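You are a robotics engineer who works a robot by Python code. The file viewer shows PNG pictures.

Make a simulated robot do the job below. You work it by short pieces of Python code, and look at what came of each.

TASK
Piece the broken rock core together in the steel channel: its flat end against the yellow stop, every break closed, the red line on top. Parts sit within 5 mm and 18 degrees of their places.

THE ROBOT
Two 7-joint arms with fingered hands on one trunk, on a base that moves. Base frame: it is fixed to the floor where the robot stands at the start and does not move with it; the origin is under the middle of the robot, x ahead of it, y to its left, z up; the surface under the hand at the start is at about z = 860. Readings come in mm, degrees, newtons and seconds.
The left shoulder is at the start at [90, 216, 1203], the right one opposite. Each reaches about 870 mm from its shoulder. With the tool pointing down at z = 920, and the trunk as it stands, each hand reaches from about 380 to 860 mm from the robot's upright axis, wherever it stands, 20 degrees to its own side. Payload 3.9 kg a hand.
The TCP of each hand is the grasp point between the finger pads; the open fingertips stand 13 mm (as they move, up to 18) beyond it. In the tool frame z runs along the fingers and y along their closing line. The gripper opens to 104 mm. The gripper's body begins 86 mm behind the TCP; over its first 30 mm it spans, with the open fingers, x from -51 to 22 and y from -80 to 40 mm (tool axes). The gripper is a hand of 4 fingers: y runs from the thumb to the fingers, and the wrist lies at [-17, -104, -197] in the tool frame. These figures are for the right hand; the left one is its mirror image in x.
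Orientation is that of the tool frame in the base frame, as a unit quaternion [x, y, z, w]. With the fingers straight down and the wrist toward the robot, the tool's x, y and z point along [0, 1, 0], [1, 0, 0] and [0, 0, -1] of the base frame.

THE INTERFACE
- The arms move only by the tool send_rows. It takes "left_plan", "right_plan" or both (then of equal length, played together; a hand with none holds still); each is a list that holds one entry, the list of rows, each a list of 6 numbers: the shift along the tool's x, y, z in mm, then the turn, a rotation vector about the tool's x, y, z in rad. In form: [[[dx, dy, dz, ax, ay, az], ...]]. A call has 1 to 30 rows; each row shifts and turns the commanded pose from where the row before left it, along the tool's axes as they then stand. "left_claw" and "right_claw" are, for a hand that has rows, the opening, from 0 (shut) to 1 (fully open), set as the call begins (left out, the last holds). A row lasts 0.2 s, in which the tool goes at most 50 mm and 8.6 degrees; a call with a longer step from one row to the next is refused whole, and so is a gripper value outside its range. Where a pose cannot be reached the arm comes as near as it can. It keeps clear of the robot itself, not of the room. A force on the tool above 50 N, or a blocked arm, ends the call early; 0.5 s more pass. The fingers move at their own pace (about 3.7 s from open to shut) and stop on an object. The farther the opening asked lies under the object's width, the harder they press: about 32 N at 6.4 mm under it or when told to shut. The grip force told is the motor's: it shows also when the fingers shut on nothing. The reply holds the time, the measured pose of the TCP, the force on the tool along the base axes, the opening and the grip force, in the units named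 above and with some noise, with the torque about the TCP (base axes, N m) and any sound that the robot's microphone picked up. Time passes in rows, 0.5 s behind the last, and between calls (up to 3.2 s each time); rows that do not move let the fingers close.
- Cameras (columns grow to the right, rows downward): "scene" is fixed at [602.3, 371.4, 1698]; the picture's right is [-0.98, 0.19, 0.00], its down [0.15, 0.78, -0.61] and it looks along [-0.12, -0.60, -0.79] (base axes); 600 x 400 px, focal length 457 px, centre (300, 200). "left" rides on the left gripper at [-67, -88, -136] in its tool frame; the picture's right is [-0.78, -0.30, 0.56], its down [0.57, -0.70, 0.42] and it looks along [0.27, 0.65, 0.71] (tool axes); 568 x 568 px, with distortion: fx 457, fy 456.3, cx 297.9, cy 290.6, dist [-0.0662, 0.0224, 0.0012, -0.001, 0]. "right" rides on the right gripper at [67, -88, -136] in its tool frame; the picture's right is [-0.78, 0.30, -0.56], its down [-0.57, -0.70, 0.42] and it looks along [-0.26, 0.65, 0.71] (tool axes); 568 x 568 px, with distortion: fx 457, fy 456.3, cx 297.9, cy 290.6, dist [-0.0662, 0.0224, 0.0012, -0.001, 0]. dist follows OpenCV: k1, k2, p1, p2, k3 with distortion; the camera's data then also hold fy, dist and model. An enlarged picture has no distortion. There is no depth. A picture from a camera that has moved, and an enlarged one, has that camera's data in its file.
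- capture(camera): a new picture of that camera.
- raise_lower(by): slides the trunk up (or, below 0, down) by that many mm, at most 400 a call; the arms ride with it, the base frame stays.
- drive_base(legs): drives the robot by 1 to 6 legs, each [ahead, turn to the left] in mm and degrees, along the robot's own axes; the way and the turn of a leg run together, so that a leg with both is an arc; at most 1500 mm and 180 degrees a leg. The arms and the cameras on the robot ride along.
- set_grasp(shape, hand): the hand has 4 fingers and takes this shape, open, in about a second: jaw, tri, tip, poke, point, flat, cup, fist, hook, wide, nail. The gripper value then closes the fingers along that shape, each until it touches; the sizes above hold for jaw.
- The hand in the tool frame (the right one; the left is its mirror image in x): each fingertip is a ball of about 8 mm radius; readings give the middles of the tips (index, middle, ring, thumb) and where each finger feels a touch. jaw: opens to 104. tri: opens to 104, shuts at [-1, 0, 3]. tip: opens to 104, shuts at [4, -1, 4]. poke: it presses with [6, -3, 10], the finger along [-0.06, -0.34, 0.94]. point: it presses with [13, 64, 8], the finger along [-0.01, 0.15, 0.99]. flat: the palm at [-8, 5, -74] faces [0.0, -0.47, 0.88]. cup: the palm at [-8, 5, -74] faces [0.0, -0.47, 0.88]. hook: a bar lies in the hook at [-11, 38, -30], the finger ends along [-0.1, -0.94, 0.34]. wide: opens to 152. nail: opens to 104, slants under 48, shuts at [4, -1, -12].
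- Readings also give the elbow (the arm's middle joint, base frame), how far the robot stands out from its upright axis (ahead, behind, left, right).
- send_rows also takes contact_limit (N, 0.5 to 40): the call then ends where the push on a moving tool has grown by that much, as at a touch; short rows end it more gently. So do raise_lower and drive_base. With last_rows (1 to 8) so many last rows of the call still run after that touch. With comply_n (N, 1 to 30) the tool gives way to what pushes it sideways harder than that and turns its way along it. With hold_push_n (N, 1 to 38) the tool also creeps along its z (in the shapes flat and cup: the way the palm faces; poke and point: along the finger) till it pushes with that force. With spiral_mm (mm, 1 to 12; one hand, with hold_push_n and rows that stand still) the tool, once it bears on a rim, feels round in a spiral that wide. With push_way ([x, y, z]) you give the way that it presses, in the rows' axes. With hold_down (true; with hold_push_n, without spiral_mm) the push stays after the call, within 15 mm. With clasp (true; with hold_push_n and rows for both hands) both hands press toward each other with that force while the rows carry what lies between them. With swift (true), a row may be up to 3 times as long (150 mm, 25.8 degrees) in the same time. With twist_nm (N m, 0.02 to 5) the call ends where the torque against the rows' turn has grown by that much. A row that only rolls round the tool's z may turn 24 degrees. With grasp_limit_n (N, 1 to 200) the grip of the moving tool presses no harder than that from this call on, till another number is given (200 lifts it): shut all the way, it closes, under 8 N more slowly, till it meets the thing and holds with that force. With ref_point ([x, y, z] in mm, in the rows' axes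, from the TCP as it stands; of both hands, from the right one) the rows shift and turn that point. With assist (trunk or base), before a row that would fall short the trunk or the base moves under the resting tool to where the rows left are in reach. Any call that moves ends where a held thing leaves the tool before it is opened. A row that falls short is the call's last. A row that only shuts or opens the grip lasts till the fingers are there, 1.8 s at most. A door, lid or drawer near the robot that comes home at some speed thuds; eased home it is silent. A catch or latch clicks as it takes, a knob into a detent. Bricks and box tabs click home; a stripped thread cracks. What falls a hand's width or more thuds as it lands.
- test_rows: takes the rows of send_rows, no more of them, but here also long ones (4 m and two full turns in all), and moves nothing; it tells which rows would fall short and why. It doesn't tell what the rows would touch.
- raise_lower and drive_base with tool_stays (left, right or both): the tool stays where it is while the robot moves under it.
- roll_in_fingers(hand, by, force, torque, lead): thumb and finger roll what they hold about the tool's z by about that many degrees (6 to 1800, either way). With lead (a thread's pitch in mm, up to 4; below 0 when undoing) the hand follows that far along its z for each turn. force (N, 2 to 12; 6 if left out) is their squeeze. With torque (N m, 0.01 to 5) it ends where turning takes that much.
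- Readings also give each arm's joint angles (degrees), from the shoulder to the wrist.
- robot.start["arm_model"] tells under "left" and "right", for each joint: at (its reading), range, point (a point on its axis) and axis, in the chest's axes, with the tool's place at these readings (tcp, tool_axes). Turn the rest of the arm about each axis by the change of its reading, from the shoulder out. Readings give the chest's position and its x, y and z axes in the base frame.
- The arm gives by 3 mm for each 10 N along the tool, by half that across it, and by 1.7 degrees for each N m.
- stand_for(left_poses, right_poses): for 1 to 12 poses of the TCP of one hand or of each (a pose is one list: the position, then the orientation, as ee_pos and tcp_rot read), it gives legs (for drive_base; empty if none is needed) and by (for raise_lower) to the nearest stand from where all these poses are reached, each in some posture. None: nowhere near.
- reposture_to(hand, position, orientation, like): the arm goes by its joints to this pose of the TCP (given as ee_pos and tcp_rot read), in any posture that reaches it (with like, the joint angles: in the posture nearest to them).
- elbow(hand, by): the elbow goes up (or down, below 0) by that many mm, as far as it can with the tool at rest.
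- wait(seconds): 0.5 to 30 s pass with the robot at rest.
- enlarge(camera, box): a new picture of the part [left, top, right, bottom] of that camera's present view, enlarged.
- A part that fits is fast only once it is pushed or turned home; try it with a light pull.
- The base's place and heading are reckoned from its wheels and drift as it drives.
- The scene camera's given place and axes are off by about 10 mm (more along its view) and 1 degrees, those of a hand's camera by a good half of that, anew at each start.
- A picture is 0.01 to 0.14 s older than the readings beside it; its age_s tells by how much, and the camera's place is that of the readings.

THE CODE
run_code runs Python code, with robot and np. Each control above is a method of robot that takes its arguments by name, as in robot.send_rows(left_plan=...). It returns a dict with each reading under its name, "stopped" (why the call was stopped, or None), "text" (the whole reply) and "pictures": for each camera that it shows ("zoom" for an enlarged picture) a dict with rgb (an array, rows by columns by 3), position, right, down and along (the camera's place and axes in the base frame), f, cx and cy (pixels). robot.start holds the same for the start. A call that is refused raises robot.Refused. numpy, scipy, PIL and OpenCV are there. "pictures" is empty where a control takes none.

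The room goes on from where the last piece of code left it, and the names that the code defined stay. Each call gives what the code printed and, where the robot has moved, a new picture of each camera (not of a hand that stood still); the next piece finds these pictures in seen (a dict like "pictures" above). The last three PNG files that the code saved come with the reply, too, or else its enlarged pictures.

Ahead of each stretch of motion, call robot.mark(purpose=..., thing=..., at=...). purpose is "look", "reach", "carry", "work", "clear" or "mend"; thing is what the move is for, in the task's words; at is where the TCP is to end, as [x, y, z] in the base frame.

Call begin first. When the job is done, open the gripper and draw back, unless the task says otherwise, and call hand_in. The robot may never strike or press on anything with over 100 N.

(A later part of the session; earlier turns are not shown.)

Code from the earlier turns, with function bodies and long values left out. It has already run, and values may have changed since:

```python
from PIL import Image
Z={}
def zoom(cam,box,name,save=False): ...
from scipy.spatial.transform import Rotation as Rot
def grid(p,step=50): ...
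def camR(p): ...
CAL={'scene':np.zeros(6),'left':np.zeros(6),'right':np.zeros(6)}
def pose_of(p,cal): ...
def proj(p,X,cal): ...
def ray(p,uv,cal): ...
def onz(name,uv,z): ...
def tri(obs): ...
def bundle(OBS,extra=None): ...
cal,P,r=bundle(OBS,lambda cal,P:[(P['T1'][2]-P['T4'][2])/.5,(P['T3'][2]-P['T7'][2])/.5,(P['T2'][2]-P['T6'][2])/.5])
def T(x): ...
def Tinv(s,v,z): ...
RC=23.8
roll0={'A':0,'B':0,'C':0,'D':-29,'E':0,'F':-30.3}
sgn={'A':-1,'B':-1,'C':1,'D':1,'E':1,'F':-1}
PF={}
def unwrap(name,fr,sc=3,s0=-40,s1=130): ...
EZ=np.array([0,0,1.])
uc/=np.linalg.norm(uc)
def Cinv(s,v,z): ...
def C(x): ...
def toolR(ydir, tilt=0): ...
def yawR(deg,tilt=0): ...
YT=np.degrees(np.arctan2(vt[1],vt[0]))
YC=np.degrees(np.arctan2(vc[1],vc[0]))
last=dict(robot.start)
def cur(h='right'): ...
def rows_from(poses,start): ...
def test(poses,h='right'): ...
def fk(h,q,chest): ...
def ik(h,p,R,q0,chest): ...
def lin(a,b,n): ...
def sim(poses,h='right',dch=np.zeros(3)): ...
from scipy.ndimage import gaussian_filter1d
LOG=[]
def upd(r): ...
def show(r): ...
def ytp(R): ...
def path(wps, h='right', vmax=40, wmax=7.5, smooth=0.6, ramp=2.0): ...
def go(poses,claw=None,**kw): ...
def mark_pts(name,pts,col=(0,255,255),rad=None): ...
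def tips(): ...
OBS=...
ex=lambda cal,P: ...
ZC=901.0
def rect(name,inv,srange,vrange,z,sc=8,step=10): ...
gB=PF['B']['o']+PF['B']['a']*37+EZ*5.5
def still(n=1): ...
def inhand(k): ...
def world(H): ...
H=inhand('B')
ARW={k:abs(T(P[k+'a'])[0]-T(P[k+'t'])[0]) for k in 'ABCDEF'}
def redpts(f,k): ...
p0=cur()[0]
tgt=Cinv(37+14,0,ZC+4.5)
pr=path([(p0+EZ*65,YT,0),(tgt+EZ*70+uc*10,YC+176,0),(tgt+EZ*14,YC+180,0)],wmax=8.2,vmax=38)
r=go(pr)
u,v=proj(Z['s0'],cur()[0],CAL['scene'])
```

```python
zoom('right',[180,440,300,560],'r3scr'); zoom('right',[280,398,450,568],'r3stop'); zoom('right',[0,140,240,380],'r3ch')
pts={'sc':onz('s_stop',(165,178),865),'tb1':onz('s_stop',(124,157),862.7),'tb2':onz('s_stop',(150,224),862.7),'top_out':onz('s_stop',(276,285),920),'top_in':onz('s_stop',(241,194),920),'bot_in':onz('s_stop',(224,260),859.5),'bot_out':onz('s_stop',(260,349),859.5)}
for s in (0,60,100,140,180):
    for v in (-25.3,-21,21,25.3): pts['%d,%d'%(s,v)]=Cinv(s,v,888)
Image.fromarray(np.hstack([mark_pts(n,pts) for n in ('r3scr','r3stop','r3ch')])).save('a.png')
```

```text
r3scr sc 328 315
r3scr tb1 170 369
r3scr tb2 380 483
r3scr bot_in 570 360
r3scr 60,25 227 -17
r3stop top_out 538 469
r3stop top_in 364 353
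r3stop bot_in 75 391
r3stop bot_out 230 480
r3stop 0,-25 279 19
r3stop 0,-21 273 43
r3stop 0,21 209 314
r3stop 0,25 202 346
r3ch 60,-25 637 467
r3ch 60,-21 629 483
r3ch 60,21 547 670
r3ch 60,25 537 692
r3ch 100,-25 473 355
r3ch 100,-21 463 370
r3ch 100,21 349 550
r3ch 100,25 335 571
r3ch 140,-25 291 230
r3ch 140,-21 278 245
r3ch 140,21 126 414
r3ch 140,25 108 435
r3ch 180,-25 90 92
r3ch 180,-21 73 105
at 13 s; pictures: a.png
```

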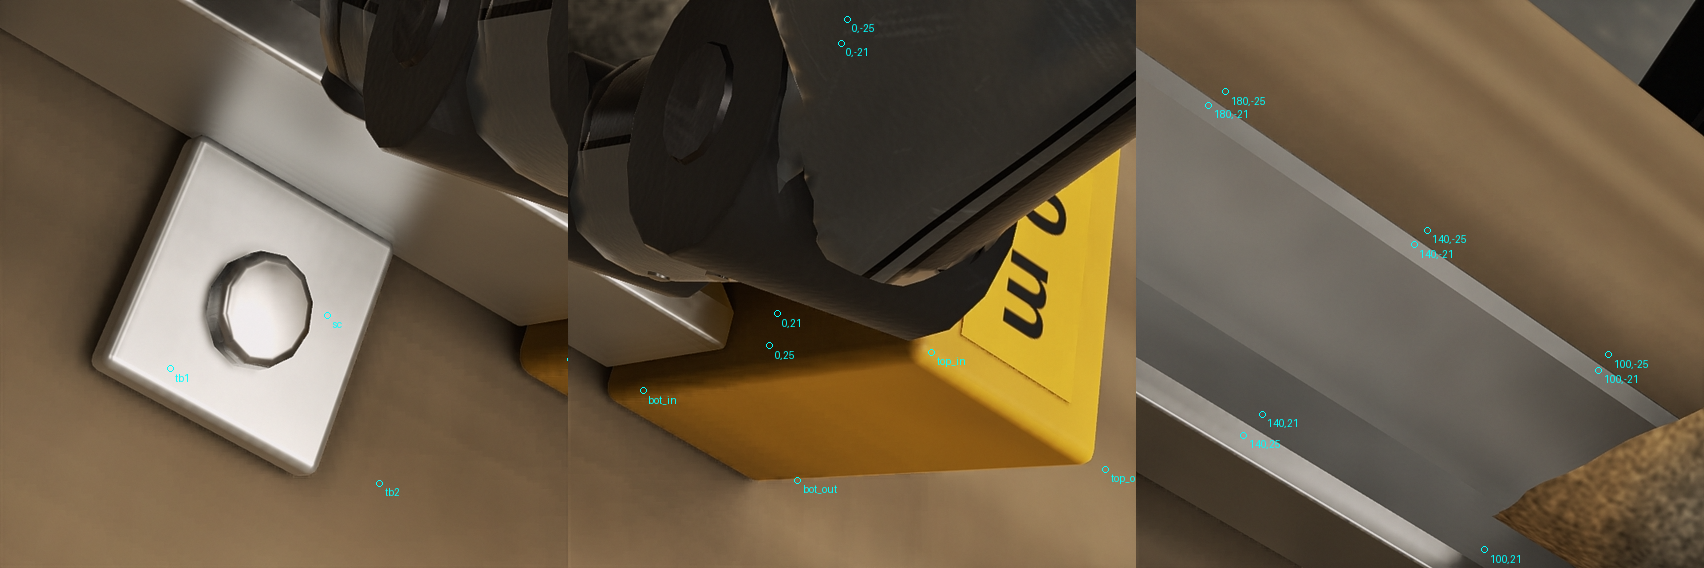

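```python
OBS+=[('r3scr','sc0',268,308),('s_stop','sc0',165,178),('r3scr','tb1',100,358),('s_stop','tb1',124,157),('r3scr','tb2',315,474),('s_stop','tb2',150,223),
('r3stop','top_out',523,462),('s_stop','top_out',276,285),('r3stop','bot_out',186,481),('s_stop','bot_out',260,349),('r3stop','bot_in',38,388),('s_stop','bot_in',224,260),
('r2B','Bh',302,167),('r2B','Ba',477,289)]
ex=lambda cal,P:[(P['T1'][2]-P['T4'][2])/.5,(P['T3'][2]-P['T7'][2])/.5,(P['T2'][2]-P['T6'][2])/.5,(P['Aa'][2]-P['Ea'][2])/.5,(P['Ca'][2]-P['Ba'][2])/.5,(P['sc0'][2]-P['scF'][2])/.5]
cal,P2,r=bundle(OBS,ex); CAL.update(cal)
print({k:np.round(v,2).tolist() for k,v in cal.items()}); print(np.abs(r).max(),r.std())
for k,v in P2.items(): print(k,v,T(v) if k[0].isupper() and k!='Vb' else C(v), v-P[k] if k in P else '')
print([(o[0],o[1],np.round(r[2*i:2*i+2],1).tolist()) for i,o in enumerate(OBS) if np.abs(r[2*i:2*i+2]).max()>1])
```

```text
{'scene': [0.25, -6.76, 1.31, 0.32, -0.6, 0.21], 'left': [0.82, -2.17, 4.96, 0.09, 0.05, -0.28], 'right': [0.87, 2.45, -3.9, 0.23, -0.22, 0.06]}
1.2804649368073535 0.3295623596649114
Aa [ 805.3 -407.9  921.9] [397.4  50.5 921.9] [ 2.4 -3.2 -0.5]
Ah [ 799.2 -380.7  921.6] [369.5  50.5 921.6] [ 2.3 -3.1 -0.5]
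Ba [ 771.4 -257.4  921.7] [243.1  50.2 921.7] [ 2.  -3.1 -0.5]
Bh [ 764.5 -227.6  921.7] [212.5  49.9 921.7] [ 1.8 -3.  -0.4]
Bt [ 780.6 -300.5  922.2] [287.2  49.8 922.2] [ 2.1 -3.  -0.4]
Ca [ 737.8 -107.6  921.7] [ 89.5  50.  921.7] [ 1.6 -2.9 -0.6]
Ch [ 743.1 -133.2  922.6] [115.7  49.6 922.6] [ 1.7 -2.9 -0.7]
Ct [727.4 -61.5 922.5] [ 42.3  49.9 922.5] [ 1.4 -2.8 -0.6]
Da [ 701.6 -438.1  918.7] [404.3 -57.3 918.7] [ 2.3 -3.3 -0.6]
Dh [ 709.9 -475.8  919.7] [442.8 -57.4 919.7] [ 2.4 -3.4 -0.6]
Dt [ 689.4 -383.   918.8] [347.8 -57.2 918.8] [ 2.1 -3.3 -0.6]
Ea [ 680.1 -290.1  922. ] [255.1 -46.1 922. ] [ 1.9 -3.1 -0.6]
Eh [ 686.4 -319.   922.8] [284.7 -46.2 922.8] [ 2.  -3.2 -0.6]
Et [ 668.7 -238.6  922.2] [202.3 -46.  922.2] [ 1.8 -3.1 -0.7]
Fa [ 631.5 -129.7  919.2] [ 88.  -58.6 919.2] [ 1.4 -2.9 -0.6]
Fh [623.7 -94.3 919.3] [ 51.7 -58.5 919.3] [ 1.4 -2.8 -0.6]
Ft [ 643.4 -182.7  919. ] [142.3 -58.4 919. ] [ 1.6 -3.1 -0.8]
T1 [745.9  -2.4 896. ] [-11.4  80.8 896. ] [ 1.5 -2.7 -0.8]
T2 [749.2 -16.3 896.1] [  3.   81.  896.1] [ 1.5 -2.8 -0.8]
T3 [593.9 -51.3 895.5] [  3.3 -78.2 895.5] [ 1.3 -2.9 -0.8]
T4 [590.4 -37.4 895.9] [-11.1 -78.6 895.9] [ 1.3 -2.9 -0.8]
T5 [590.9 -37.6 858.5] [-10.8 -78.1 858.5] [ 1.4 -2.9 -1. ]
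T6 [ 702.3 -534.   896.1] [498.  -77.5 896.1] [ 2.7 -3.7 -0.8]
T7 [ 700.1 -520.1  895.6] [484.  -76.6 895.6] [ 2.6 -3.6 -0.8]
Vb [ 502.2 -437.7  866.6] [552.1   1.3 866.6] [ 2.2 -3.9 -1.6]
bot_in [457.9 110.7 859. ] [  2.7  29.9 859. ] 
bot_out [454.2 140.1 857.4] [-26.9  30.1 857.4] 
rFi [ 523.2 -434.8  886.7] [552.   22.5 886.7] [ 2.2 -3.8 -1.4]
rFo [ 527.6 -434.4  886.6] [552.2  27.  886.6] [ 2.2 -3.8 -1.4]
rNi [ 481.6 -440.2  886.8] [551.9 -19.3 886.8] [ 2.1 -3.9 -1.6]
rNo [ 477.3 -441.4  886. ] [552.5 -23.8 886. ] [ 2.1 -3.9 -1.6]
sc0 [470.9  82.3 864.6] [ 32.5  39.1 864.6] 
scF [ 536.  -403.1  864.6] [522.3  39.5 864.6] [ 2.2 -3.7 -1.4]
scN [ 460.8 -413.2  864.7] [522.4 -36.4 864.7] [ 2.  -3.9 -1.7]
tabF1 [ 544.1 -390.6  861.2] [511.   49.1 861.2] [ 2.2 -3.6 -1.3]
tabF2 [ 547.1 -413.5  861.7] [534.1  49.1 861.7] [ 2.2 -3.7 -1.4]
tabN1 [ 449.8 -403.4  861.5] [511.3 -46.1 861.5] [ 2.  -3.9 -1.7]
tabN2 [ 452.9 -425.9  861.9] [534.  -45.9 861.9] [ 2.  -3.9 -1.8]
tb1 [482.1  71.6 861.3] [ 44.6  48.7 861.3] 
tb2 [479.1  95.1 861.8] [ 21.   48.9 861.8] 
top_out [454.6 140.  922.2] [-26.7  30.5 922.2] 
[('rD', 'Da', [-1.3, 0.3])]
at 13 s; pictures: none, as the robot has not moved
```

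```python
P.update(P2); P['At']=onz('sA',(266,101),922.0)
ut=P['T6']-P['T4']; ut[2]=0; ut/=np.linalg.norm(ut); vt=np.array([-ut[1],ut[0],0]); Ot=(P['T2']+P['T3'])/2; Ot[2]=0
uc=P['scF']-P['sc0']; uc[2]=0; uc/=np.linalg.norm(uc); vc=np.array([-uc[1],uc[0],0]); Oc=P['sc0']-38*vc-30*uc; Oc[2]=0
YT=np.degrees(np.arctan2(vt[1],vt[0])); YC=np.degrees(np.arctan2(vc[1],vc[0])); ZA=898.3; ZC=899.5
print(YT,YC,[(k,T(P[k+'a'])) for k in 'ABCDEF'])
lane={'A':48.2,'B':48.2,'C':48.2,'D':-47.8,'E':-47.8,'F':-47.8}
for k in 'ABCDEF':
    st=T(P[k+'t'])[0]; sh=T(P[k+'h'])[0]
    a=ut*sgn[k]; up=np.cos(np.radians(roll0[k]))*EZ+np.sin(np.radians(roll0[k]))*vt
    PF[k]=dict(o=Tinv(st,lane[k],ZA),a=a,up=up,side=np.cross(up,a),L=abs(sh-st))
g=[l for l in LOG if l['t']==7.5][0]; Rg=Rot.from_quat(g['right_tcp_rot']).as_matrix()
H['o']=Rg.T@(PF['B']['o']-np.array(g['right_ee_pos'])); print('in hand',H['o'])
H['o'][1]=0.5; H['o'][2]+=0.3
print('tail now',C(world(H)['o']),'scene',C(onz('s3',(364,293),world(H)['o'][2]+RC)))
pts={}
for s in (0,60,100,140,180):
    for v in (-25.3,-21,21,25.3): pts['%d,%d'%(s,v)]=Cinv(s,v,886.7)
import io,contextlib
with contextlib.redirect_stdout(io.StringIO()):
    Image.fromarray(np.hstack([mark_pts('r3ch',pts),mark_pts('r3B',redpts(world(H),'B'))])).save('a.png')
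```

```text
12.697357310860534 7.635186165765583 [('A', array([394.4,  48.2, 921.9])), ('B', array([240.1,  48.2, 921.7])), ('C', array([ 86.5,  48.4, 921.7])), ('D', array([401.1, -59.6, 918.7])), ('E', array([251.9, -48. , 922. ])), ('F', array([ 84.8, -60.2, 919.2]))]
in hand [-39.7   3.3   5.1]
tail now [  6.9  -1.5 911. ] scene [  4.9  -2.4 934.8]
at 13 s; pictures: a.png
```

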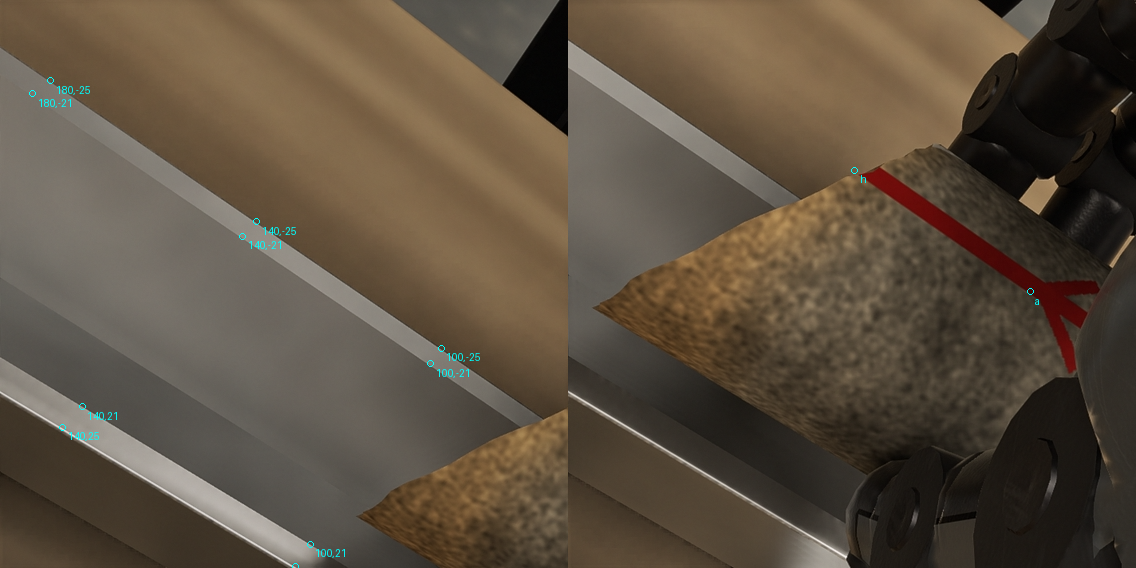

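```python
def line(p1,yaw,tilt,n): return lin(cur(),(np.array(p1,float),yawR(yaw,tilt)),n)
def fC(r,key='right_contact_force'):
    f=np.array(r.get('right_mean force',r[key])); return np.array([f@uc,f@vc,f[2]])
def show(r):
    print('t',r.get('t'),'stopped',r['stopped'],'| C',C(cur()[0]),'ytp',np.array(ytp(cur()[1])),'| F(s,v,z)',fC(r),'tq',r['right_torque'],'w',r['right_gripper_width'],'g',r['right_grasp_force'])
    print('   q',r['right_joint angles'],'chest',r['chest position'][2])
    for k in r:
        if k not in robot.start and 'allow' not in k and 'mean' not in k: print('   +',k,r[k])
c=C(cur()[0]); print(c)
r=go(line(Cinv(c[0],c[1]+2.3,907),YC+180,0,3)+lin((Cinv(c[0],c[1]+2.3,907),yawR(YC+180)),(Cinv(c[0],c[1]+2.3,903),yawR(YC+180)),5),contact_limit=2.5)
```

```text
[ 46.5  -0.8 916.4]
t 15.5 stopped None | C [ 49.2  -0.5 905.8] ytp [187.9   0.1   0.1] | F(s,v,z) [ 0.8  0.1 -2.8] tq [0.01, 0.0, 0.0] w 37.8 g 26.2
   q [79.6, 20.7, -72.3, 82.4, 116.0, -101.8, -108.5] chest 1179.2
   + right_touch [[9.5, 24.7, 3.7], [-11.0, 23.7, 4.3], None, [0.8, -22.3, 2.8]]
at 16 s; pictures: scene, right
```

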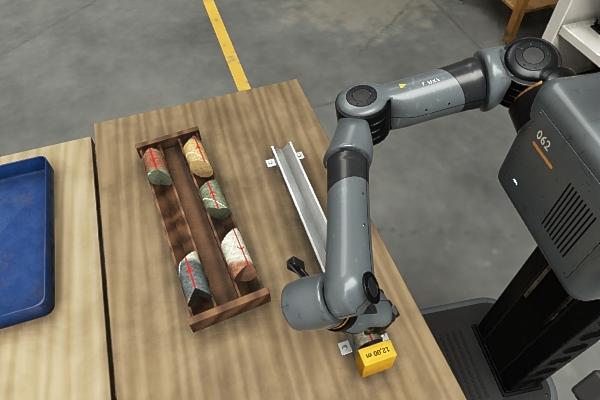

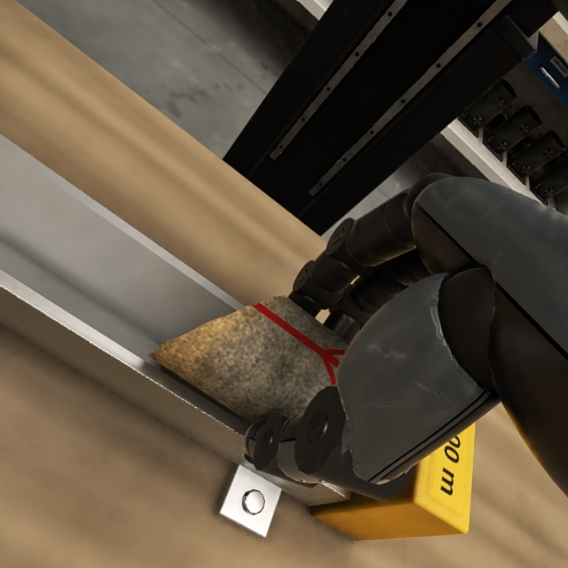

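```python
zoom('right',[140,240,360,460],'r4B'); zoom('right',[0,110,240,350],'r4ch'); zoom('scene',[335,310,407,358],'s4')
with contextlib.redirect_stdout(io.StringIO()):
    Image.fromarray(np.hstack([mark_pts('r4ch',pts),mark_pts('r4B',redpts(world(H),'B'))])).save('a.png')
Image.fromarray(mark_pts('s4',{**redpts(world(H),'B'),'goal':Cinv(10,0,ZC+RC)})).save('b.png')
```

```text
s4 t 311 238
s4 a 225 49
s4 goal 305 240
at 16 s; pictures: a.png, b.png
```

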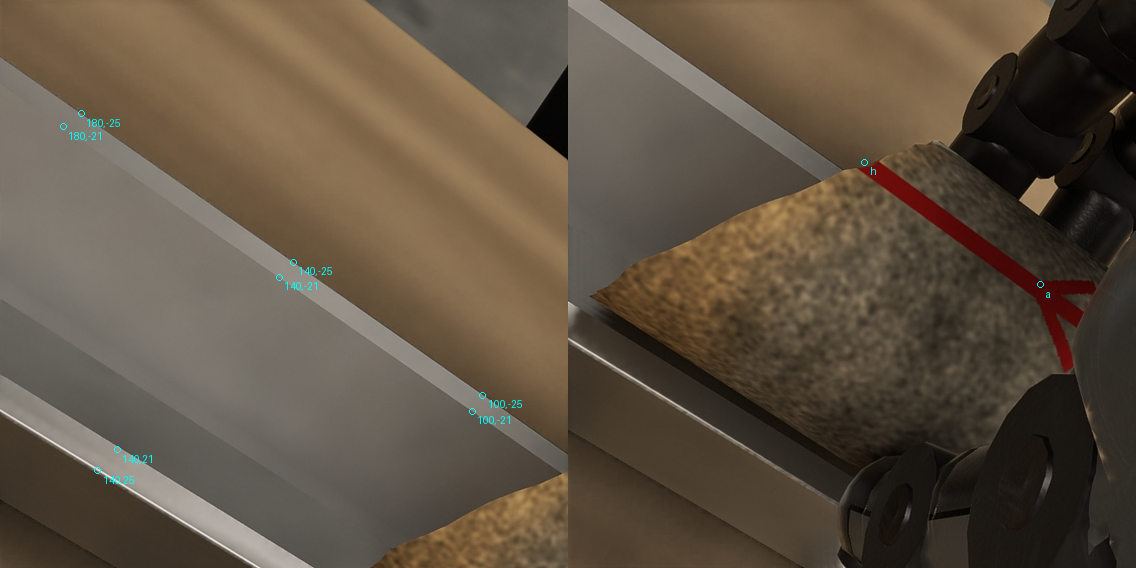

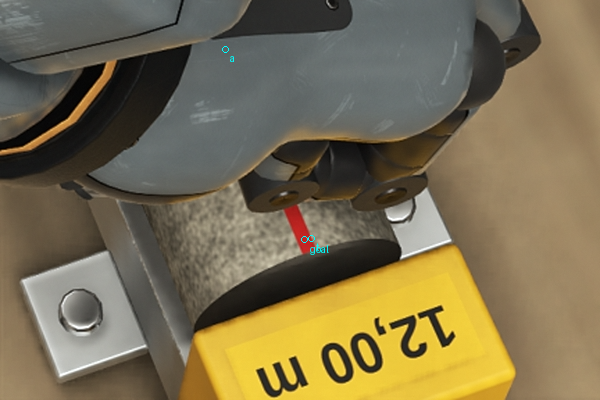

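```python
def rel(d,n):
    p,R=cur(); return [(p+np.array(d)*(i+1)/n,R) for i in range(n)]
robot.mark(purpose='work',thing='grey core piece, flat end against the yellow stop',at=(cur()[0]-uc*8).tolist())
r=go(rel(-uc*12-EZ*0.5,10),contact_limit=6)
zoom('scene',[335,310,407,358],'s5'); zoom('right',[140,240,360,460],'r5B')
Image.fromarray(mark_pts('s5',{**redpts(world(H),'B'),'goal':Cinv(0,0,ZC+RC)})).save('b.png')
Image.fromarray(mark_pts('r5B',redpts(world(H),'B'))).save('a.png')
```

```text
t 18.1 stopped stopped in row 10 (right hand): the force on the tool changed by as much as was asked; the commanded pose now lies on the row's line, as far along as the tool got | C [ 39.7   0.4 905. ] ytp [187.9   0.    0.2] | F(s,v,z) [ 2.3  1.2 -2.1] tq [-0.04, 0.01, 0.0] w 37.8 g 25.9
   q [79.7, 19.1, -72.1, 80.9, 115.6, -101.9, -108.3] chest 1179.2
   + right_touch [[8.9, 23.5, 4.2], [-10.7, 23.9, 3.4], None, [0.1, -22.4, 3.6]]
   + stopped in row 10 (right hand) the force on the tool changed by as much as was asked; the commanded pose now lies on the row's line, as far along as the tool got
s5 t 325 284
s5 a 239 92
s5 h 182 -33
s5 goal 324 284
r5B a 484 293
r5B h 310 171
at 18 s; pictures: scene, right, b.png, a.png
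```

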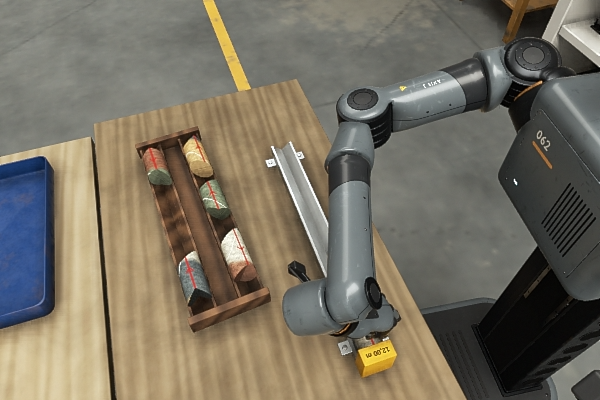

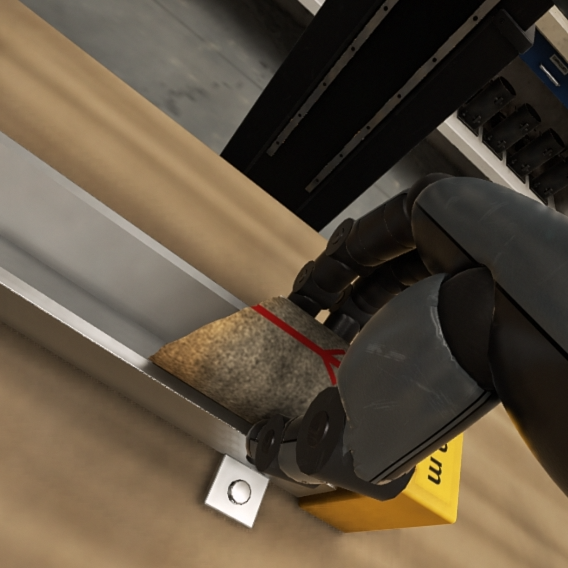

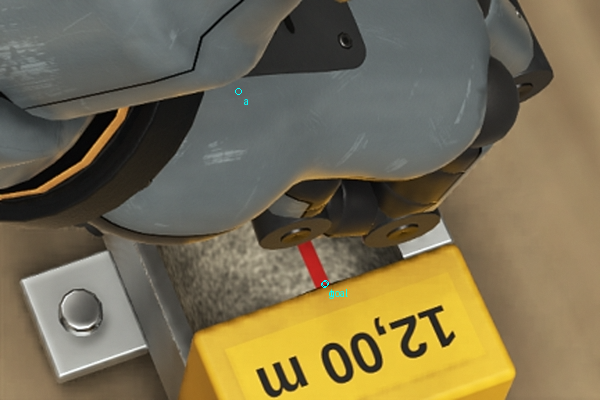

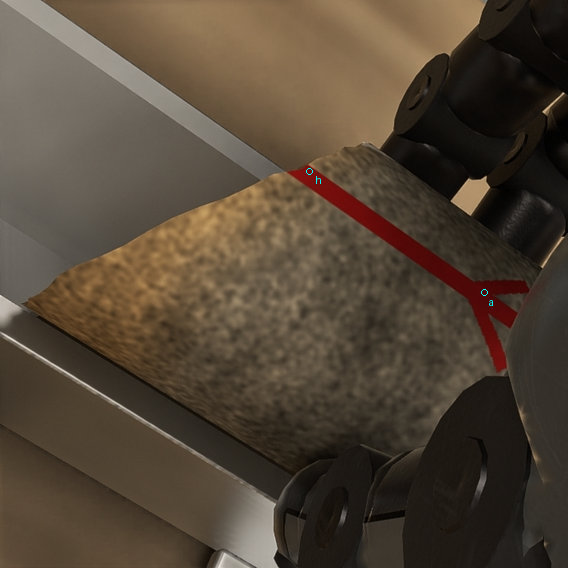

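```python
def grasp_pose(k,s,tilt,off):
    R=yawR(YT,tilt); return PF[k]['o']+PF[k]['a']*s-R[:,2]*off-vt*1.5, R
gD,RD=grasp_pose('D',46,15.5,8.5)
p0=cur()[0]
robot.mark(purpose='clear',thing='grey core piece with the flat end',at=(p0+EZ*70).tolist())
r=upd(robot.send_rows(right_plan=still(1),right_claw=0.66)); show(r)
p0=cur()[0]
pr=path([(p0+EZ*70,YC+180,0),(gD-RD[:,2]*85,YT+4,15.5),(gD-RD[:,2]*45,YT,15.5)],wmax=8.2,vmax=38)
t=test(pr); print(len(pr),t)
if t.startswith('every'):
    robot.mark(purpose='reach',thing='yellow core piece',at=gD.tolist())
    r=go(pr); print(cur()[0]-pr[-1][0])
def zat(cam,X,half,name):
    p=robot.capture(camera=cam)['pictures'][cam]; u,v=proj(p,X,CAL[cam]); W,Hh=p['rgb'].shape[1],p['rgb'].shape[0]
    hx=int(half*W/Hh); u=int(np.clip(u,hx,W-hx)); v=int(np.clip(v,half,Hh-half))
    return zoom(cam,[u-hx,v-half,u+hx,v+half],name)
zat('scene',Cinv(50,0,ZC),40,'s6'); zat('right',P['Da'],130,'r6')
Image.fromarray(mark_pts('s6',{'0':Cinv(0,0,ZC+RC),'1':Cinv(74.6,0,ZC+RC)})).save('b.png')
Image.fromarray(mark_pts('r6',{k:P[k] for k in ('Dt','Da','Dh','Ah','Aa')})).save('a.png')
```

```text
t 19.8 stopped None | C [ 40.5   0.5 904.4] ytp [188.    0.1   0.1] | F(s,v,z) [ 1.1  0.3 -0.6] tq [0.04, -0.01, -0.02] w 70.6 g 0.2
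   q [79.7, 19.0, -72.1, 81.0, 115.7, -101.9, -108.3] chest 1179.2
26 every row is in reach
right fingertips at the last pose, as now bent (base frame): [[730.0, -411.0, 960.0], [735.0, -433.0, 960.0], [677.0, -465.0, 1002.0], [651.0, -440.0, 937.0]]
t 25.4 stopped None | C [568.8 189.2 951.9] ytp [12.2 15.9 -0.1] | F(s,v,z) [-0.3  0.2  0.2] tq [-0.01, 0.01, 0.01] w 70.6 g 0.0
   q [63.9, 86.3, -80.2, 89.9, 87.4, -17.4, 12.2] chest 1178.6
[-3.  -2.8  2. ]
s6 0 365 306
s6 1 280 115
r6 Dt 55 133
r6 Da 287 281
r6 Dh 430 368
r6 Aa 339 -20
at 25 s; pictures: scene, right, b.png, a.png
```

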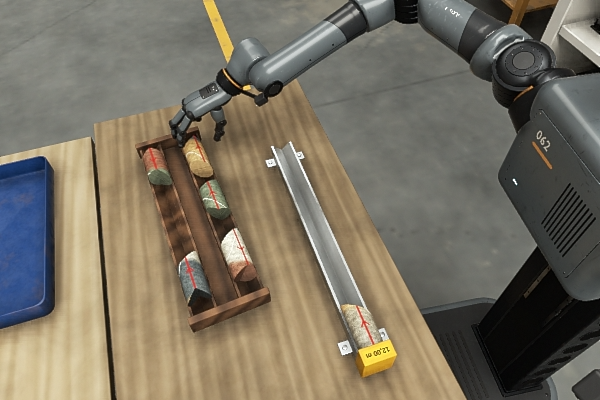

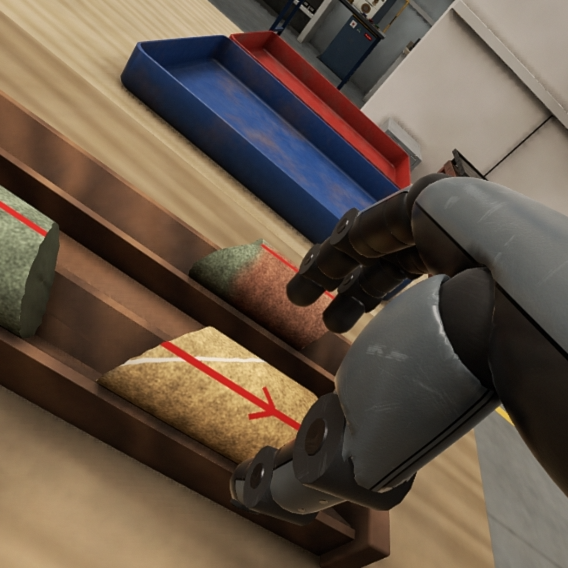

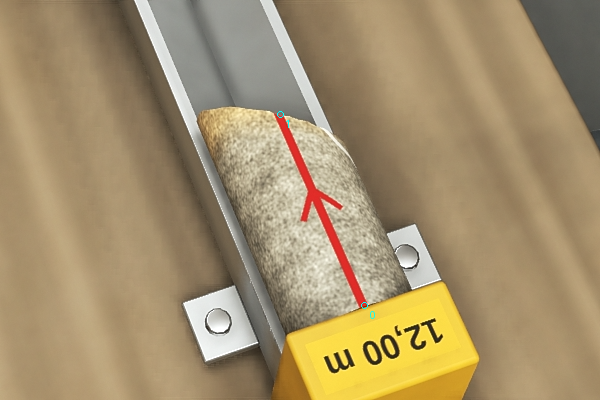

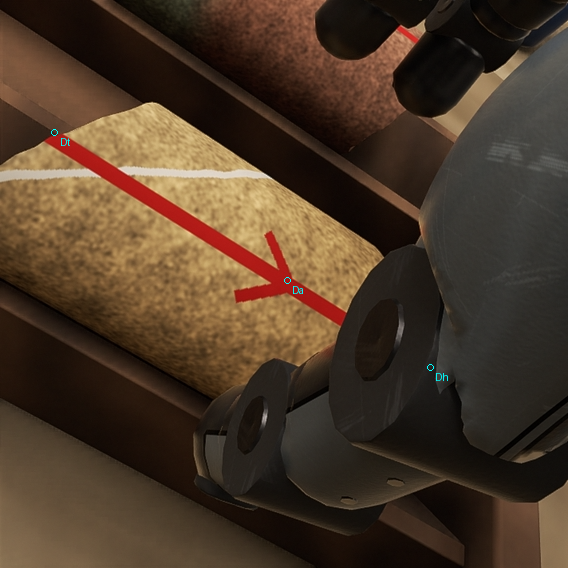

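```python
import re,ast
def cmdpose():
    tp=np.array(last['right_fingertips']); A=[];B=[]
    for d in ([0,0,0],[300,0,0],[0,-200,-200],[-200,100,-300]):
        t=robot.test_rows(right_plan=[[[*d,0,0,0]]])['text']
        B+=ast.literal_eval(t.split('(base frame): ')[-1].strip().split('\n')[0]); A+=list(tp+d)
    A=np.array(A);B=np.array(B); R,e=Rot.align_vectors(B-B.mean(0),A-A.mean(0)); R=R.as_matrix()
    return B.mean(0)-R@A.mean(0),R
cp=cmdpose(); print(cp[0],np.round(ytp(cp[1]),2).tolist(),cur()[0],np.round(ytp(cur()[1]),2).tolist(),pr[-1][0])
```

```text
[ 691.6 -431.4  952. ] [12.28, 15.68, -0.24] [ 692.4 -431.6  951.9] [12.2, 15.85, -0.06] [ 695.4 -428.8  949.9]
at 25 s; pictures: scene
```

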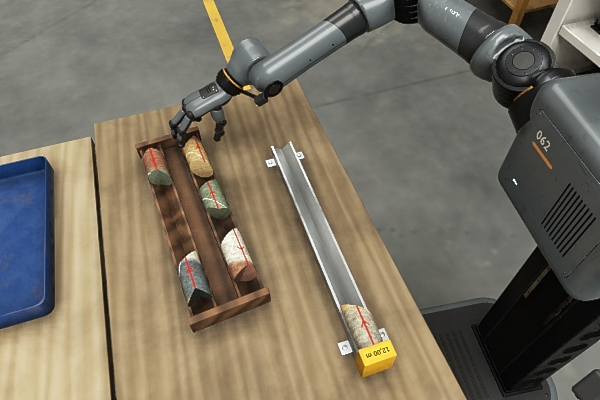

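```python
_c={}
def base():
    if _c.get('t')!=last['t']: _c['t']=last['t']; _c['p']=cmdpose()
    return _c['p']
def path(wps,vmax=38,wmax=8.2,smooth=0.6,ramp=2.0):
    p0,R0=base(); y0,t0,_=ytp(R0)
    W=np.array([np.r_[p0,y0,t0]]+[np.r_[p,y,t] for p,y,t in wps])
    d=np.diff(W,axis=0); seg=np.maximum(np.linalg.norm(d[:,:3],axis=1)/vmax,np.linalg.norm(d[:,3:],axis=1)/wmax)+1e-6
    S=np.r_[0,np.cumsum(seg)]; N=1000; s=np.linspace(0,S[-1],N)
    Q=np.array([np.interp(s,S,W[:,i]) for i in range(5)]).T
    E=np.vstack([2*Q[0]-Q[:0:-1],Q,2*Q[-1]-Q[-2::-1]])
    Q=gaussian_filter1d(E,min(smooth/S[-1]*N,200),axis=0)[N-1:2*N-1]
    n=int(np.ceil(S[-1]+ramp)); tt=np.linspace(0,n,2001); v=np.minimum(1,np.minimum(tt,n-tt)/max(ramp,1e-3)); c=np.cumsum(v); c/=c[-1]
    u=np.interp(np.arange(1,n+1),tt,c)*S[-1]
    G=np.array([np.interp(u,s,Q[:,i]) for i in range(5)]).T
    return [(g[:3],yawR(g[3],g[4])) for g in G]
def go(poses,claw=None,**kw):
    a={'right_plan':[rows_from(poses,base())]}
    if claw is not None: a['right_claw']=claw
    r=upd(robot.send_rows(**a,**kw)); show(r); return r
def test(poses): return robot.test_rows(right_plan=[rows_from(poses,base())])['text']
def line(p1,yaw,tilt,n): return lin(base(),(np.array(p1,float),yawR(yaw,tilt)),n)
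def rel(d,n):
    p,R=base(); return [(p+np.array(d)*(i+1)/n,R) for i in range(n)]
r=go(path([(gD+EZ*0.5,YT,15.5)],vmax=25)); print(cur()[0]-gD)
if r['stopped'] is None and np.linalg.norm(r['right_contact_force'])<3:
    r=upd(robot.send_rows(right_plan=still(1),right_claw=0.0,grasp_limit_n=26)); show(r)
H=inhand('D'); print(H)
zoom('right',[120,220,380,480],'r7')
Image.fromarray(mark_pts('r7',redpts(world(H),'D'))).save('a.png')
zat('scene',P['Da'],36,'s7'); Image.fromarray(mark_pts('s7',redpts(world(H),'D'))).save('b.png')
```

```text
t 26.6 stopped None | C [564.5 207.  907.1] ytp [12.6 15.3  0. ] | F(s,v,z) [0.2 0.6 0.9] tq [0.02, -0.02, -0.02] w 70.6 g 0.0
   q [61.3, 79.4, -80.3, 82.8, 88.4, -15.1, 8.8] chest 1178.6
[2.4 1.2 0.6]
t 29.3 stopped None | C [564.3 207.2 907.1] ytp [12.7 15.5 -0. ] | F(s,v,z) [-0.3  0.6  0.2] tq [0.01, -0.05, -0.03] w 37.4 g 26.1
   q [61.2, 79.5, -80.4, 83.0, 88.1, -14.9, 9.2] chest 1178.2
   + right_touch [[8.5, 23.0, 4.3], [-11.3, 22.6, 4.9], None, [-0.4, -25.2, 2.8]]
{'o': array([45.1, -1.4,  8.8]), 'a': array([-1., -0.,  0.]), 'up': array([-0. , -0.2, -1. ]), 'side': array([-0. ,  1. , -0.2]), 'L': np.float64(95.00010539258449)}
r7 t 215 174
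r7 a 487 362
r7 h 648 473
s7 t 339 290
s7 a 301 201
s7 h 277 144
at 29 s; pictures: scene, right, a.png, b.png
```

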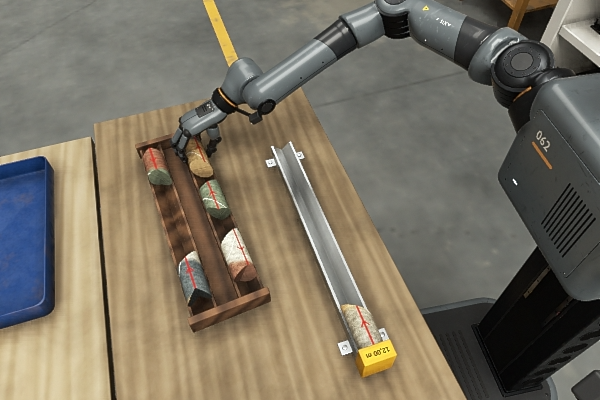

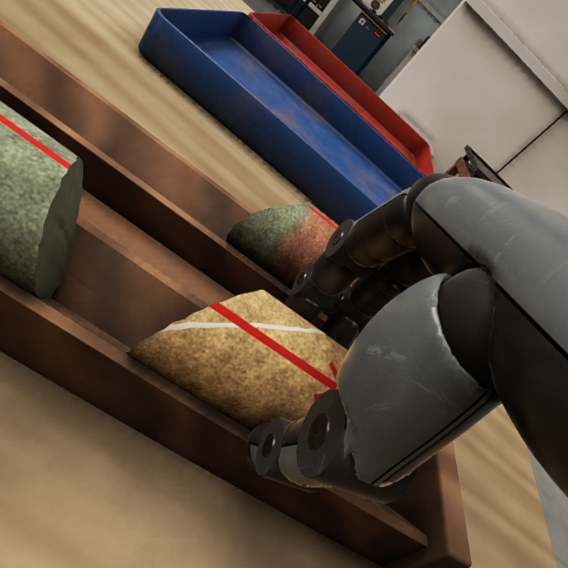

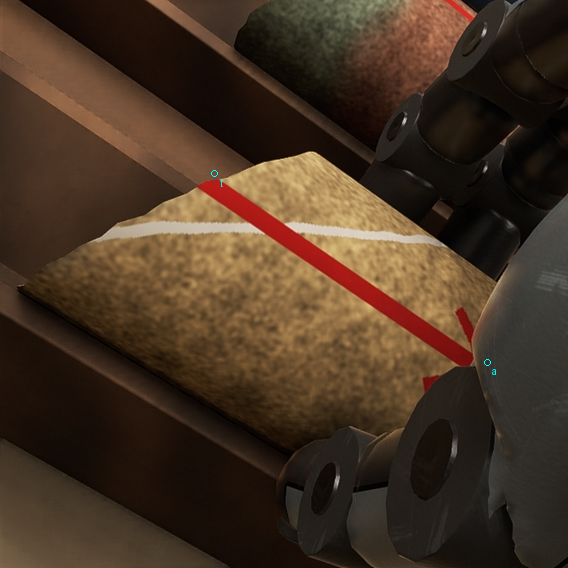

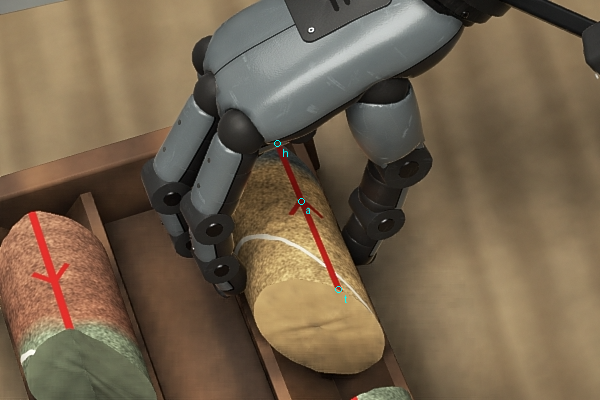

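```python
def place_pose(H,s_tail,yaw,tilt):
    R=yawR(yaw,tilt); return Cinv(s_tail,0,ZC)-R@H['o']
pD=place_pose(H,74.6,YC,-14)
robot.mark(purpose='carry',thing='yellow core piece',at=pD.tolist())
r=go(path([(base()[0]+EZ*30,YT,15.5)],vmax=20,ramp=1.5))
zoom('right',[120,220,380,480],'r8')
Image.fromarray(np.hstack([Z['r7']['rgb'],Z['r8']['rgb']])).save('a.png')
p0=base()[0]
pr=path([(p0+EZ*35,YT,13),(pD+uc*25+EZ*62,YC,-14),(pD+uc*12+EZ*12,YC,-14)],vmax=36)
print(len(pr),test(pr))
```

```text
t 30.7 stopped None | C [565.5 205.  937.6] ytp [12.5 15.5  0. ] | F(s,v,z) [ 0.2 -0.6 -4.2] tq [0.04, 0.01, 0.04] w 36.6 g 26.1
   q [64.9, 82.4, -81.5, 85.5, 90.4, -17.3, 8.7] chest 1178.4
   + right_touch [[9.0, 22.6, 3.8], [-12.1, 22.1, 4.1], None, [-0.6, -25.0, 3.3]]
18 every row is in reach
right fingertips at the last pose, as now bent (base frame): [[475.0, -11.0, 909.0], [477.0, -31.0, 909.0], [465.0, -51.0, 983.0], [421.0, -28.0, 924.0]]
at 31 s; pictures: scene, right, a.png
```

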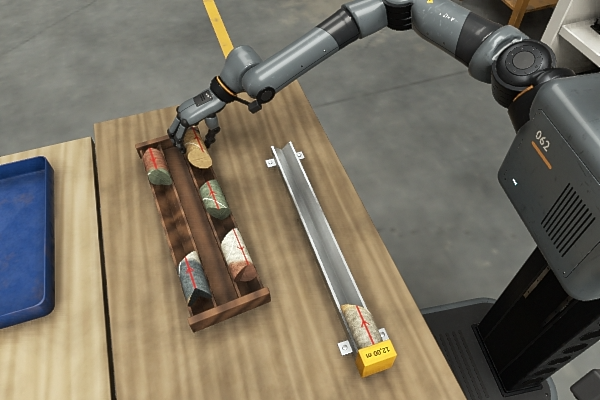

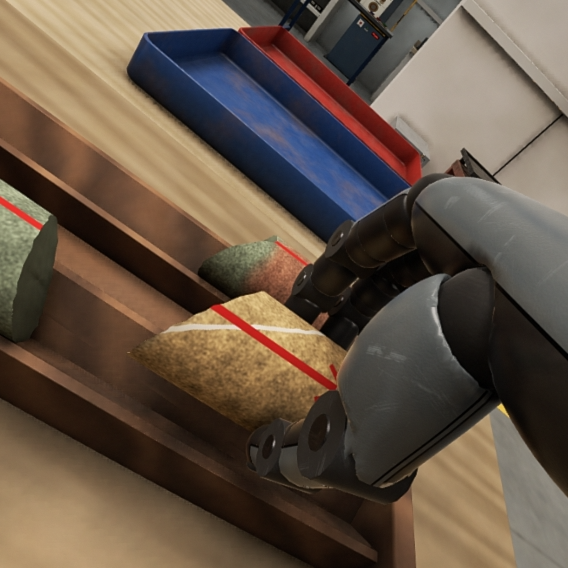

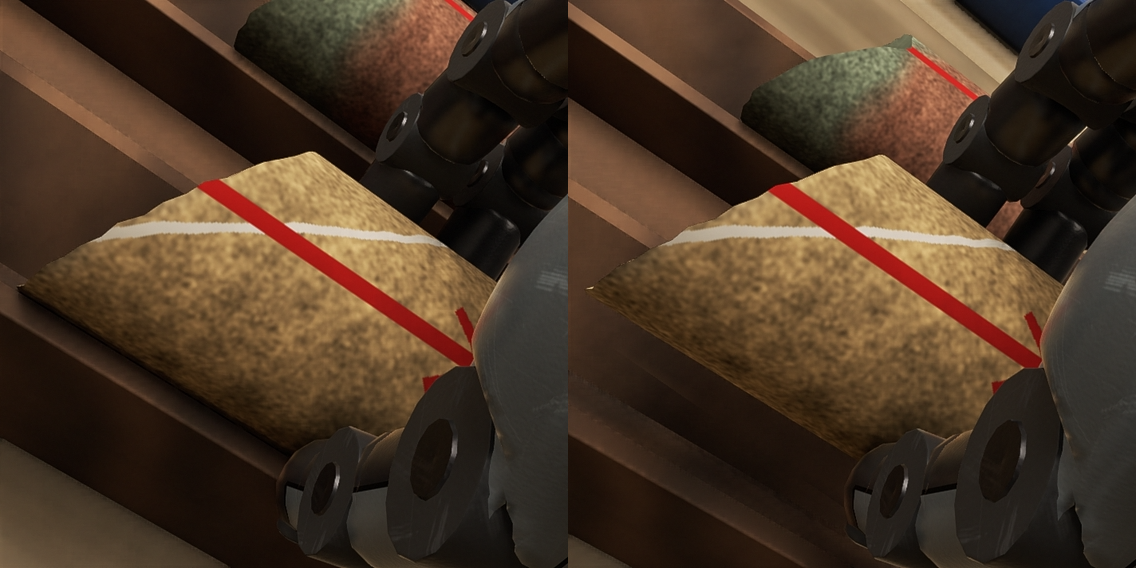

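```python
H['o'][2]+=0.7
pD=place_pose(H,74.6,YC,-14)
pr=path([(p0+EZ*40,YT,13),(pD+uc*25+EZ*62,YC,-14),(pD+uc*12+EZ*12,YC,-14)],vmax=36)
r=go(pr); print(C(world(H)['o']))
zoom('right',[120,220,380,480],'r9'); zat('scene',Cinv(95,0,ZC),40,'s9')
Image.fromarray(np.hstack([Z['r8']['rgb'],mark_pts('r9',{**redpts(world(H),'D'),'Bh':Cinv(74.6,0,ZC+RC)})])).save('a.png')
Image.fromarray(mark_pts('s9',redpts(world(H),'D'))).save('b.png')
```

```text
t 34.7 stopped None | C [131.2   3.8 919.4] ytp [  7.7 -14.2  -0.2] | F(s,v,z) [ 0.2 -0.  -4.6] tq [-0.02, 0.0, -0.02] w 36.3 g 26.1
   q [77.6, 56.5, -84.9, 132.2, 57.0, -76.1, 89.9] chest 1176.2
   + right_touch [[9.6, 21.5, 3.7], [-11.5, 21.7, 4.1], None, [0.0, -25.0, 3.6]]
[ 86.1   0.1 910.4]
r9 t 205 194
r9 a 482 383
r9 h 646 494
r9 Bh 123 170
s9 t 320 185
s9 a 262 54
s9 h 224 -29
at 35 s; pictures: scene, right, a.png, b.png
```

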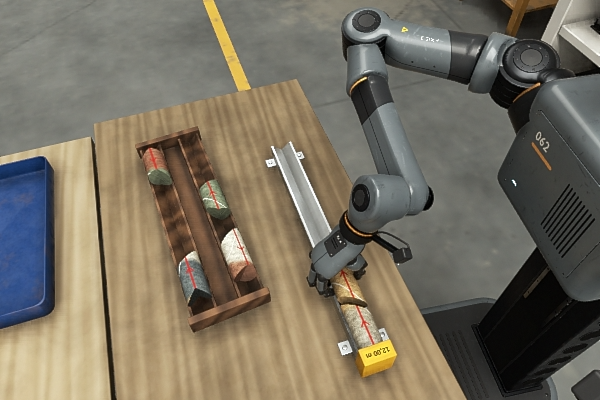

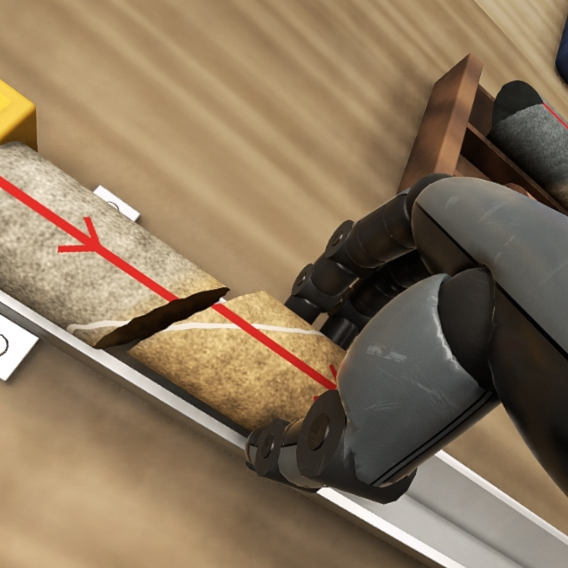

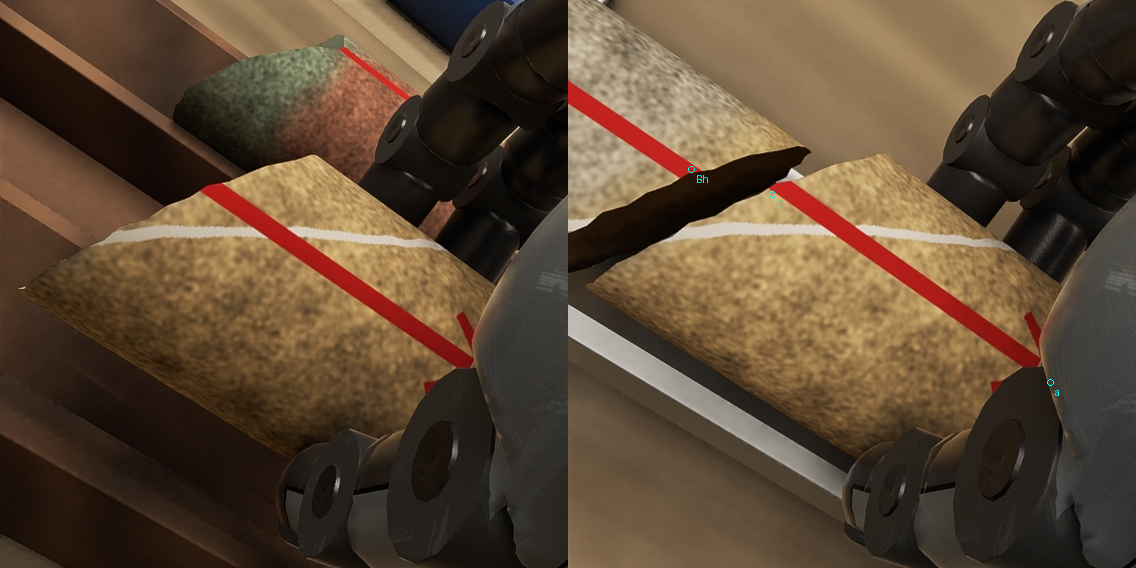

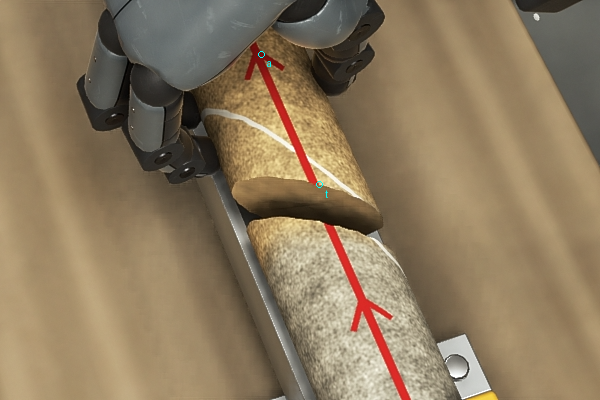

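```python
def seat(pT,yaw,tilt,dz=0.3,over=3.5,lim=7):
    R=yawR(yaw,tilt); a=(pT+uc*7+EZ*(dz+1.5),R); b=(pT+uc*4.5+EZ*dz,R); c=(pT-uc*over+EZ*dz,R)
    return go(lin(base(),a,3)+[b]+lin(b,c,7),contact_limit=lim)
r=seat(pD,YC,-14); print(C(world(H)['o']))
zoom('right',[90,200,350,460],'r10'); zat('scene',Cinv(95,0,ZC),40,'s10')
Image.fromarray(Z['r10']['rgb']).save('a.png'); Image.fromarray(Z['s10']['rgb']).save('b.png')
```

```text
t 37.8 stopped stopped in row 11 (right hand): the force on the tool changed by as much as was asked; the commanded pose now lies on the row's line, as far along as the tool got | C [121.9   4.2 907.8] ytp [  7.7 -14.2  -0.3] | F(s,v,z) [ 3.5 -2.5 -3.9] tq [-0.03, -0.02, -0.02] w 36.0 g 25.3
   q [77.0, 53.4, -85.8, 130.8, 55.3, -76.9, 91.5] chest 1177.0
   + right_touch [[8.7, 22.0, 4.1], [-10.9, 21.8, 4.1], None, [-1.1, -24.4, 2.1]]
   + stopped in row 11 (right hand) the force on the tool changed by as much as was asked; the commanded pose now lies on the row's line, as far along as the tool got
[ 76.8   0.5 898.7]
at 38 s; pictures: scene, right, a.png, b.png
```

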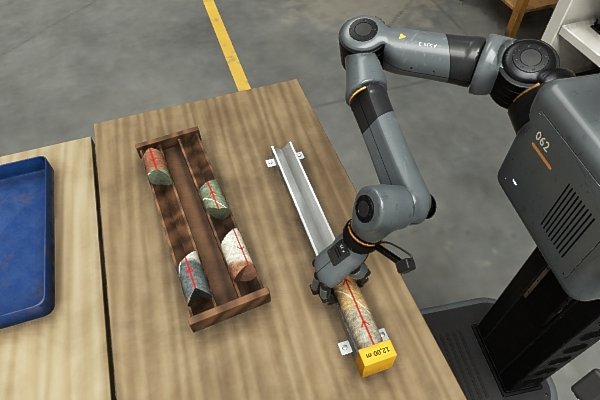

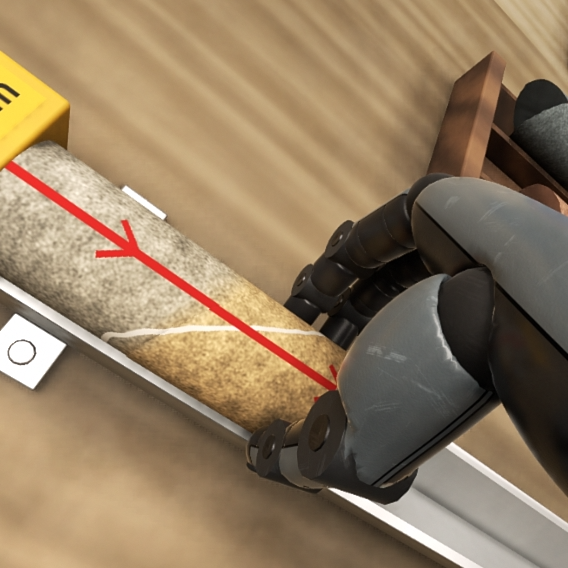

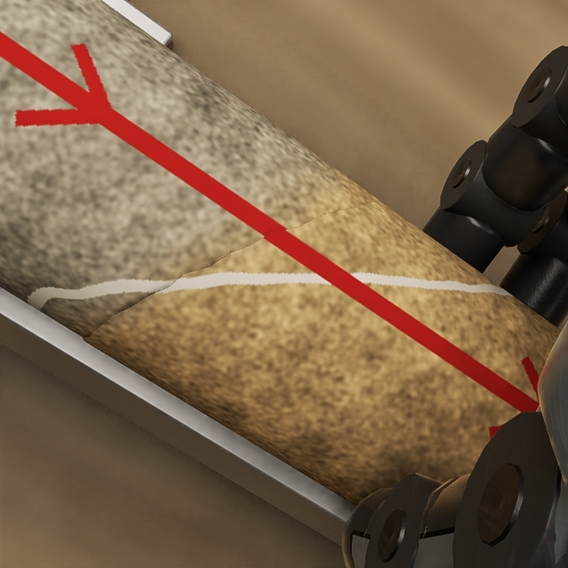

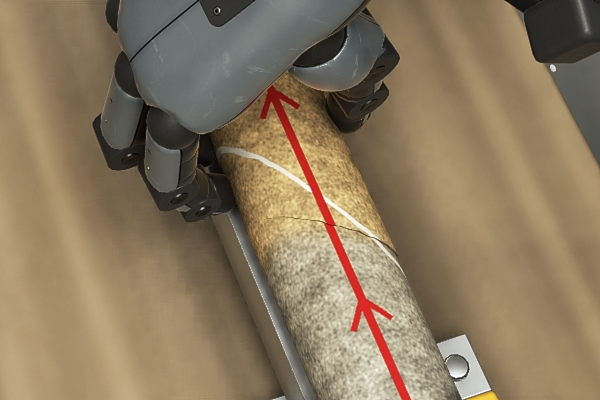

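```python
gC,RG=grasp_pose('C',34,0,5)
robot.mark(purpose='clear',thing='yellow core piece',at=(cur()[0]+EZ*60).tolist())
r=upd(robot.send_rows(right_plan=still(1),right_claw=0.66)); show(r)
p0,R0=base()
pr=path([(p0-R0[:,2]*65,YC,-14),(gC+EZ*75,YT,0),(gC+EZ*40,YT,0)],vmax=38)
t=test(pr); print(len(pr),t)
if t.startswith('every'):
    robot.mark(purpose='reach',thing='blue core piece',at=gC.tolist())
    r=go(pr); print(cur()[0]-pr[-1][0])
zat('scene',Cinv(95,0,ZC),50,'s11'); zat('right',P['Ca'],150,'r11')
Image.fromarray(mark_pts('s11',{'0':Cinv(0,0,ZC+RC),'1':Cinv(74.6,0,ZC+RC),'2':Cinv(169.6,0,ZC+RC)})).save('b.png')
Image.fromarray(mark_pts('r11',{k:P[k] for k in ('Ct','Ca','Ch')})).save('a.png')
```

```text
t 39.2 stopped None | C [120.1   3.8 908.3] ytp [  7.7 -14.2   0.1] | F(s,v,z) [ 1.3 -0.5 -1.1] tq [0.02, 0.0, 0.01] w 68.2 g 0.0
   q [76.8, 53.7, -85.6, 130.9, 55.1, -76.5, 91.5] chest 1176.4
13 every row is in reach
right fingertips at the last pose, as now bent (base frame): [[772.0, -75.0, 939.0], [777.0, -96.0, 939.0], [733.0, -126.0, 998.0], [690.0, -105.0, 940.0]]
t 42.3 stopped None | C [238.8 273.4 942.6] ytp [12.8 -0.3 -0.1] | F(s,v,z) [-0.7  0.3 -0.5] tq [0.01, 0.01, 0.05] w 68.7 g 0.1
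   q [79.4, 46.4, -82.4, 81.5, 63.0, -50.6, 50.5] chest 1177.5
[-1.2  1.7 -0.7]
s11 0 392 372
s11 1 324 220
s11 2 248 47
r11 Ct 118 169
r11 Ca 283 281
r11 Ch 369 337
at 42 s; pictures: scene, right, b.png, a.png
```

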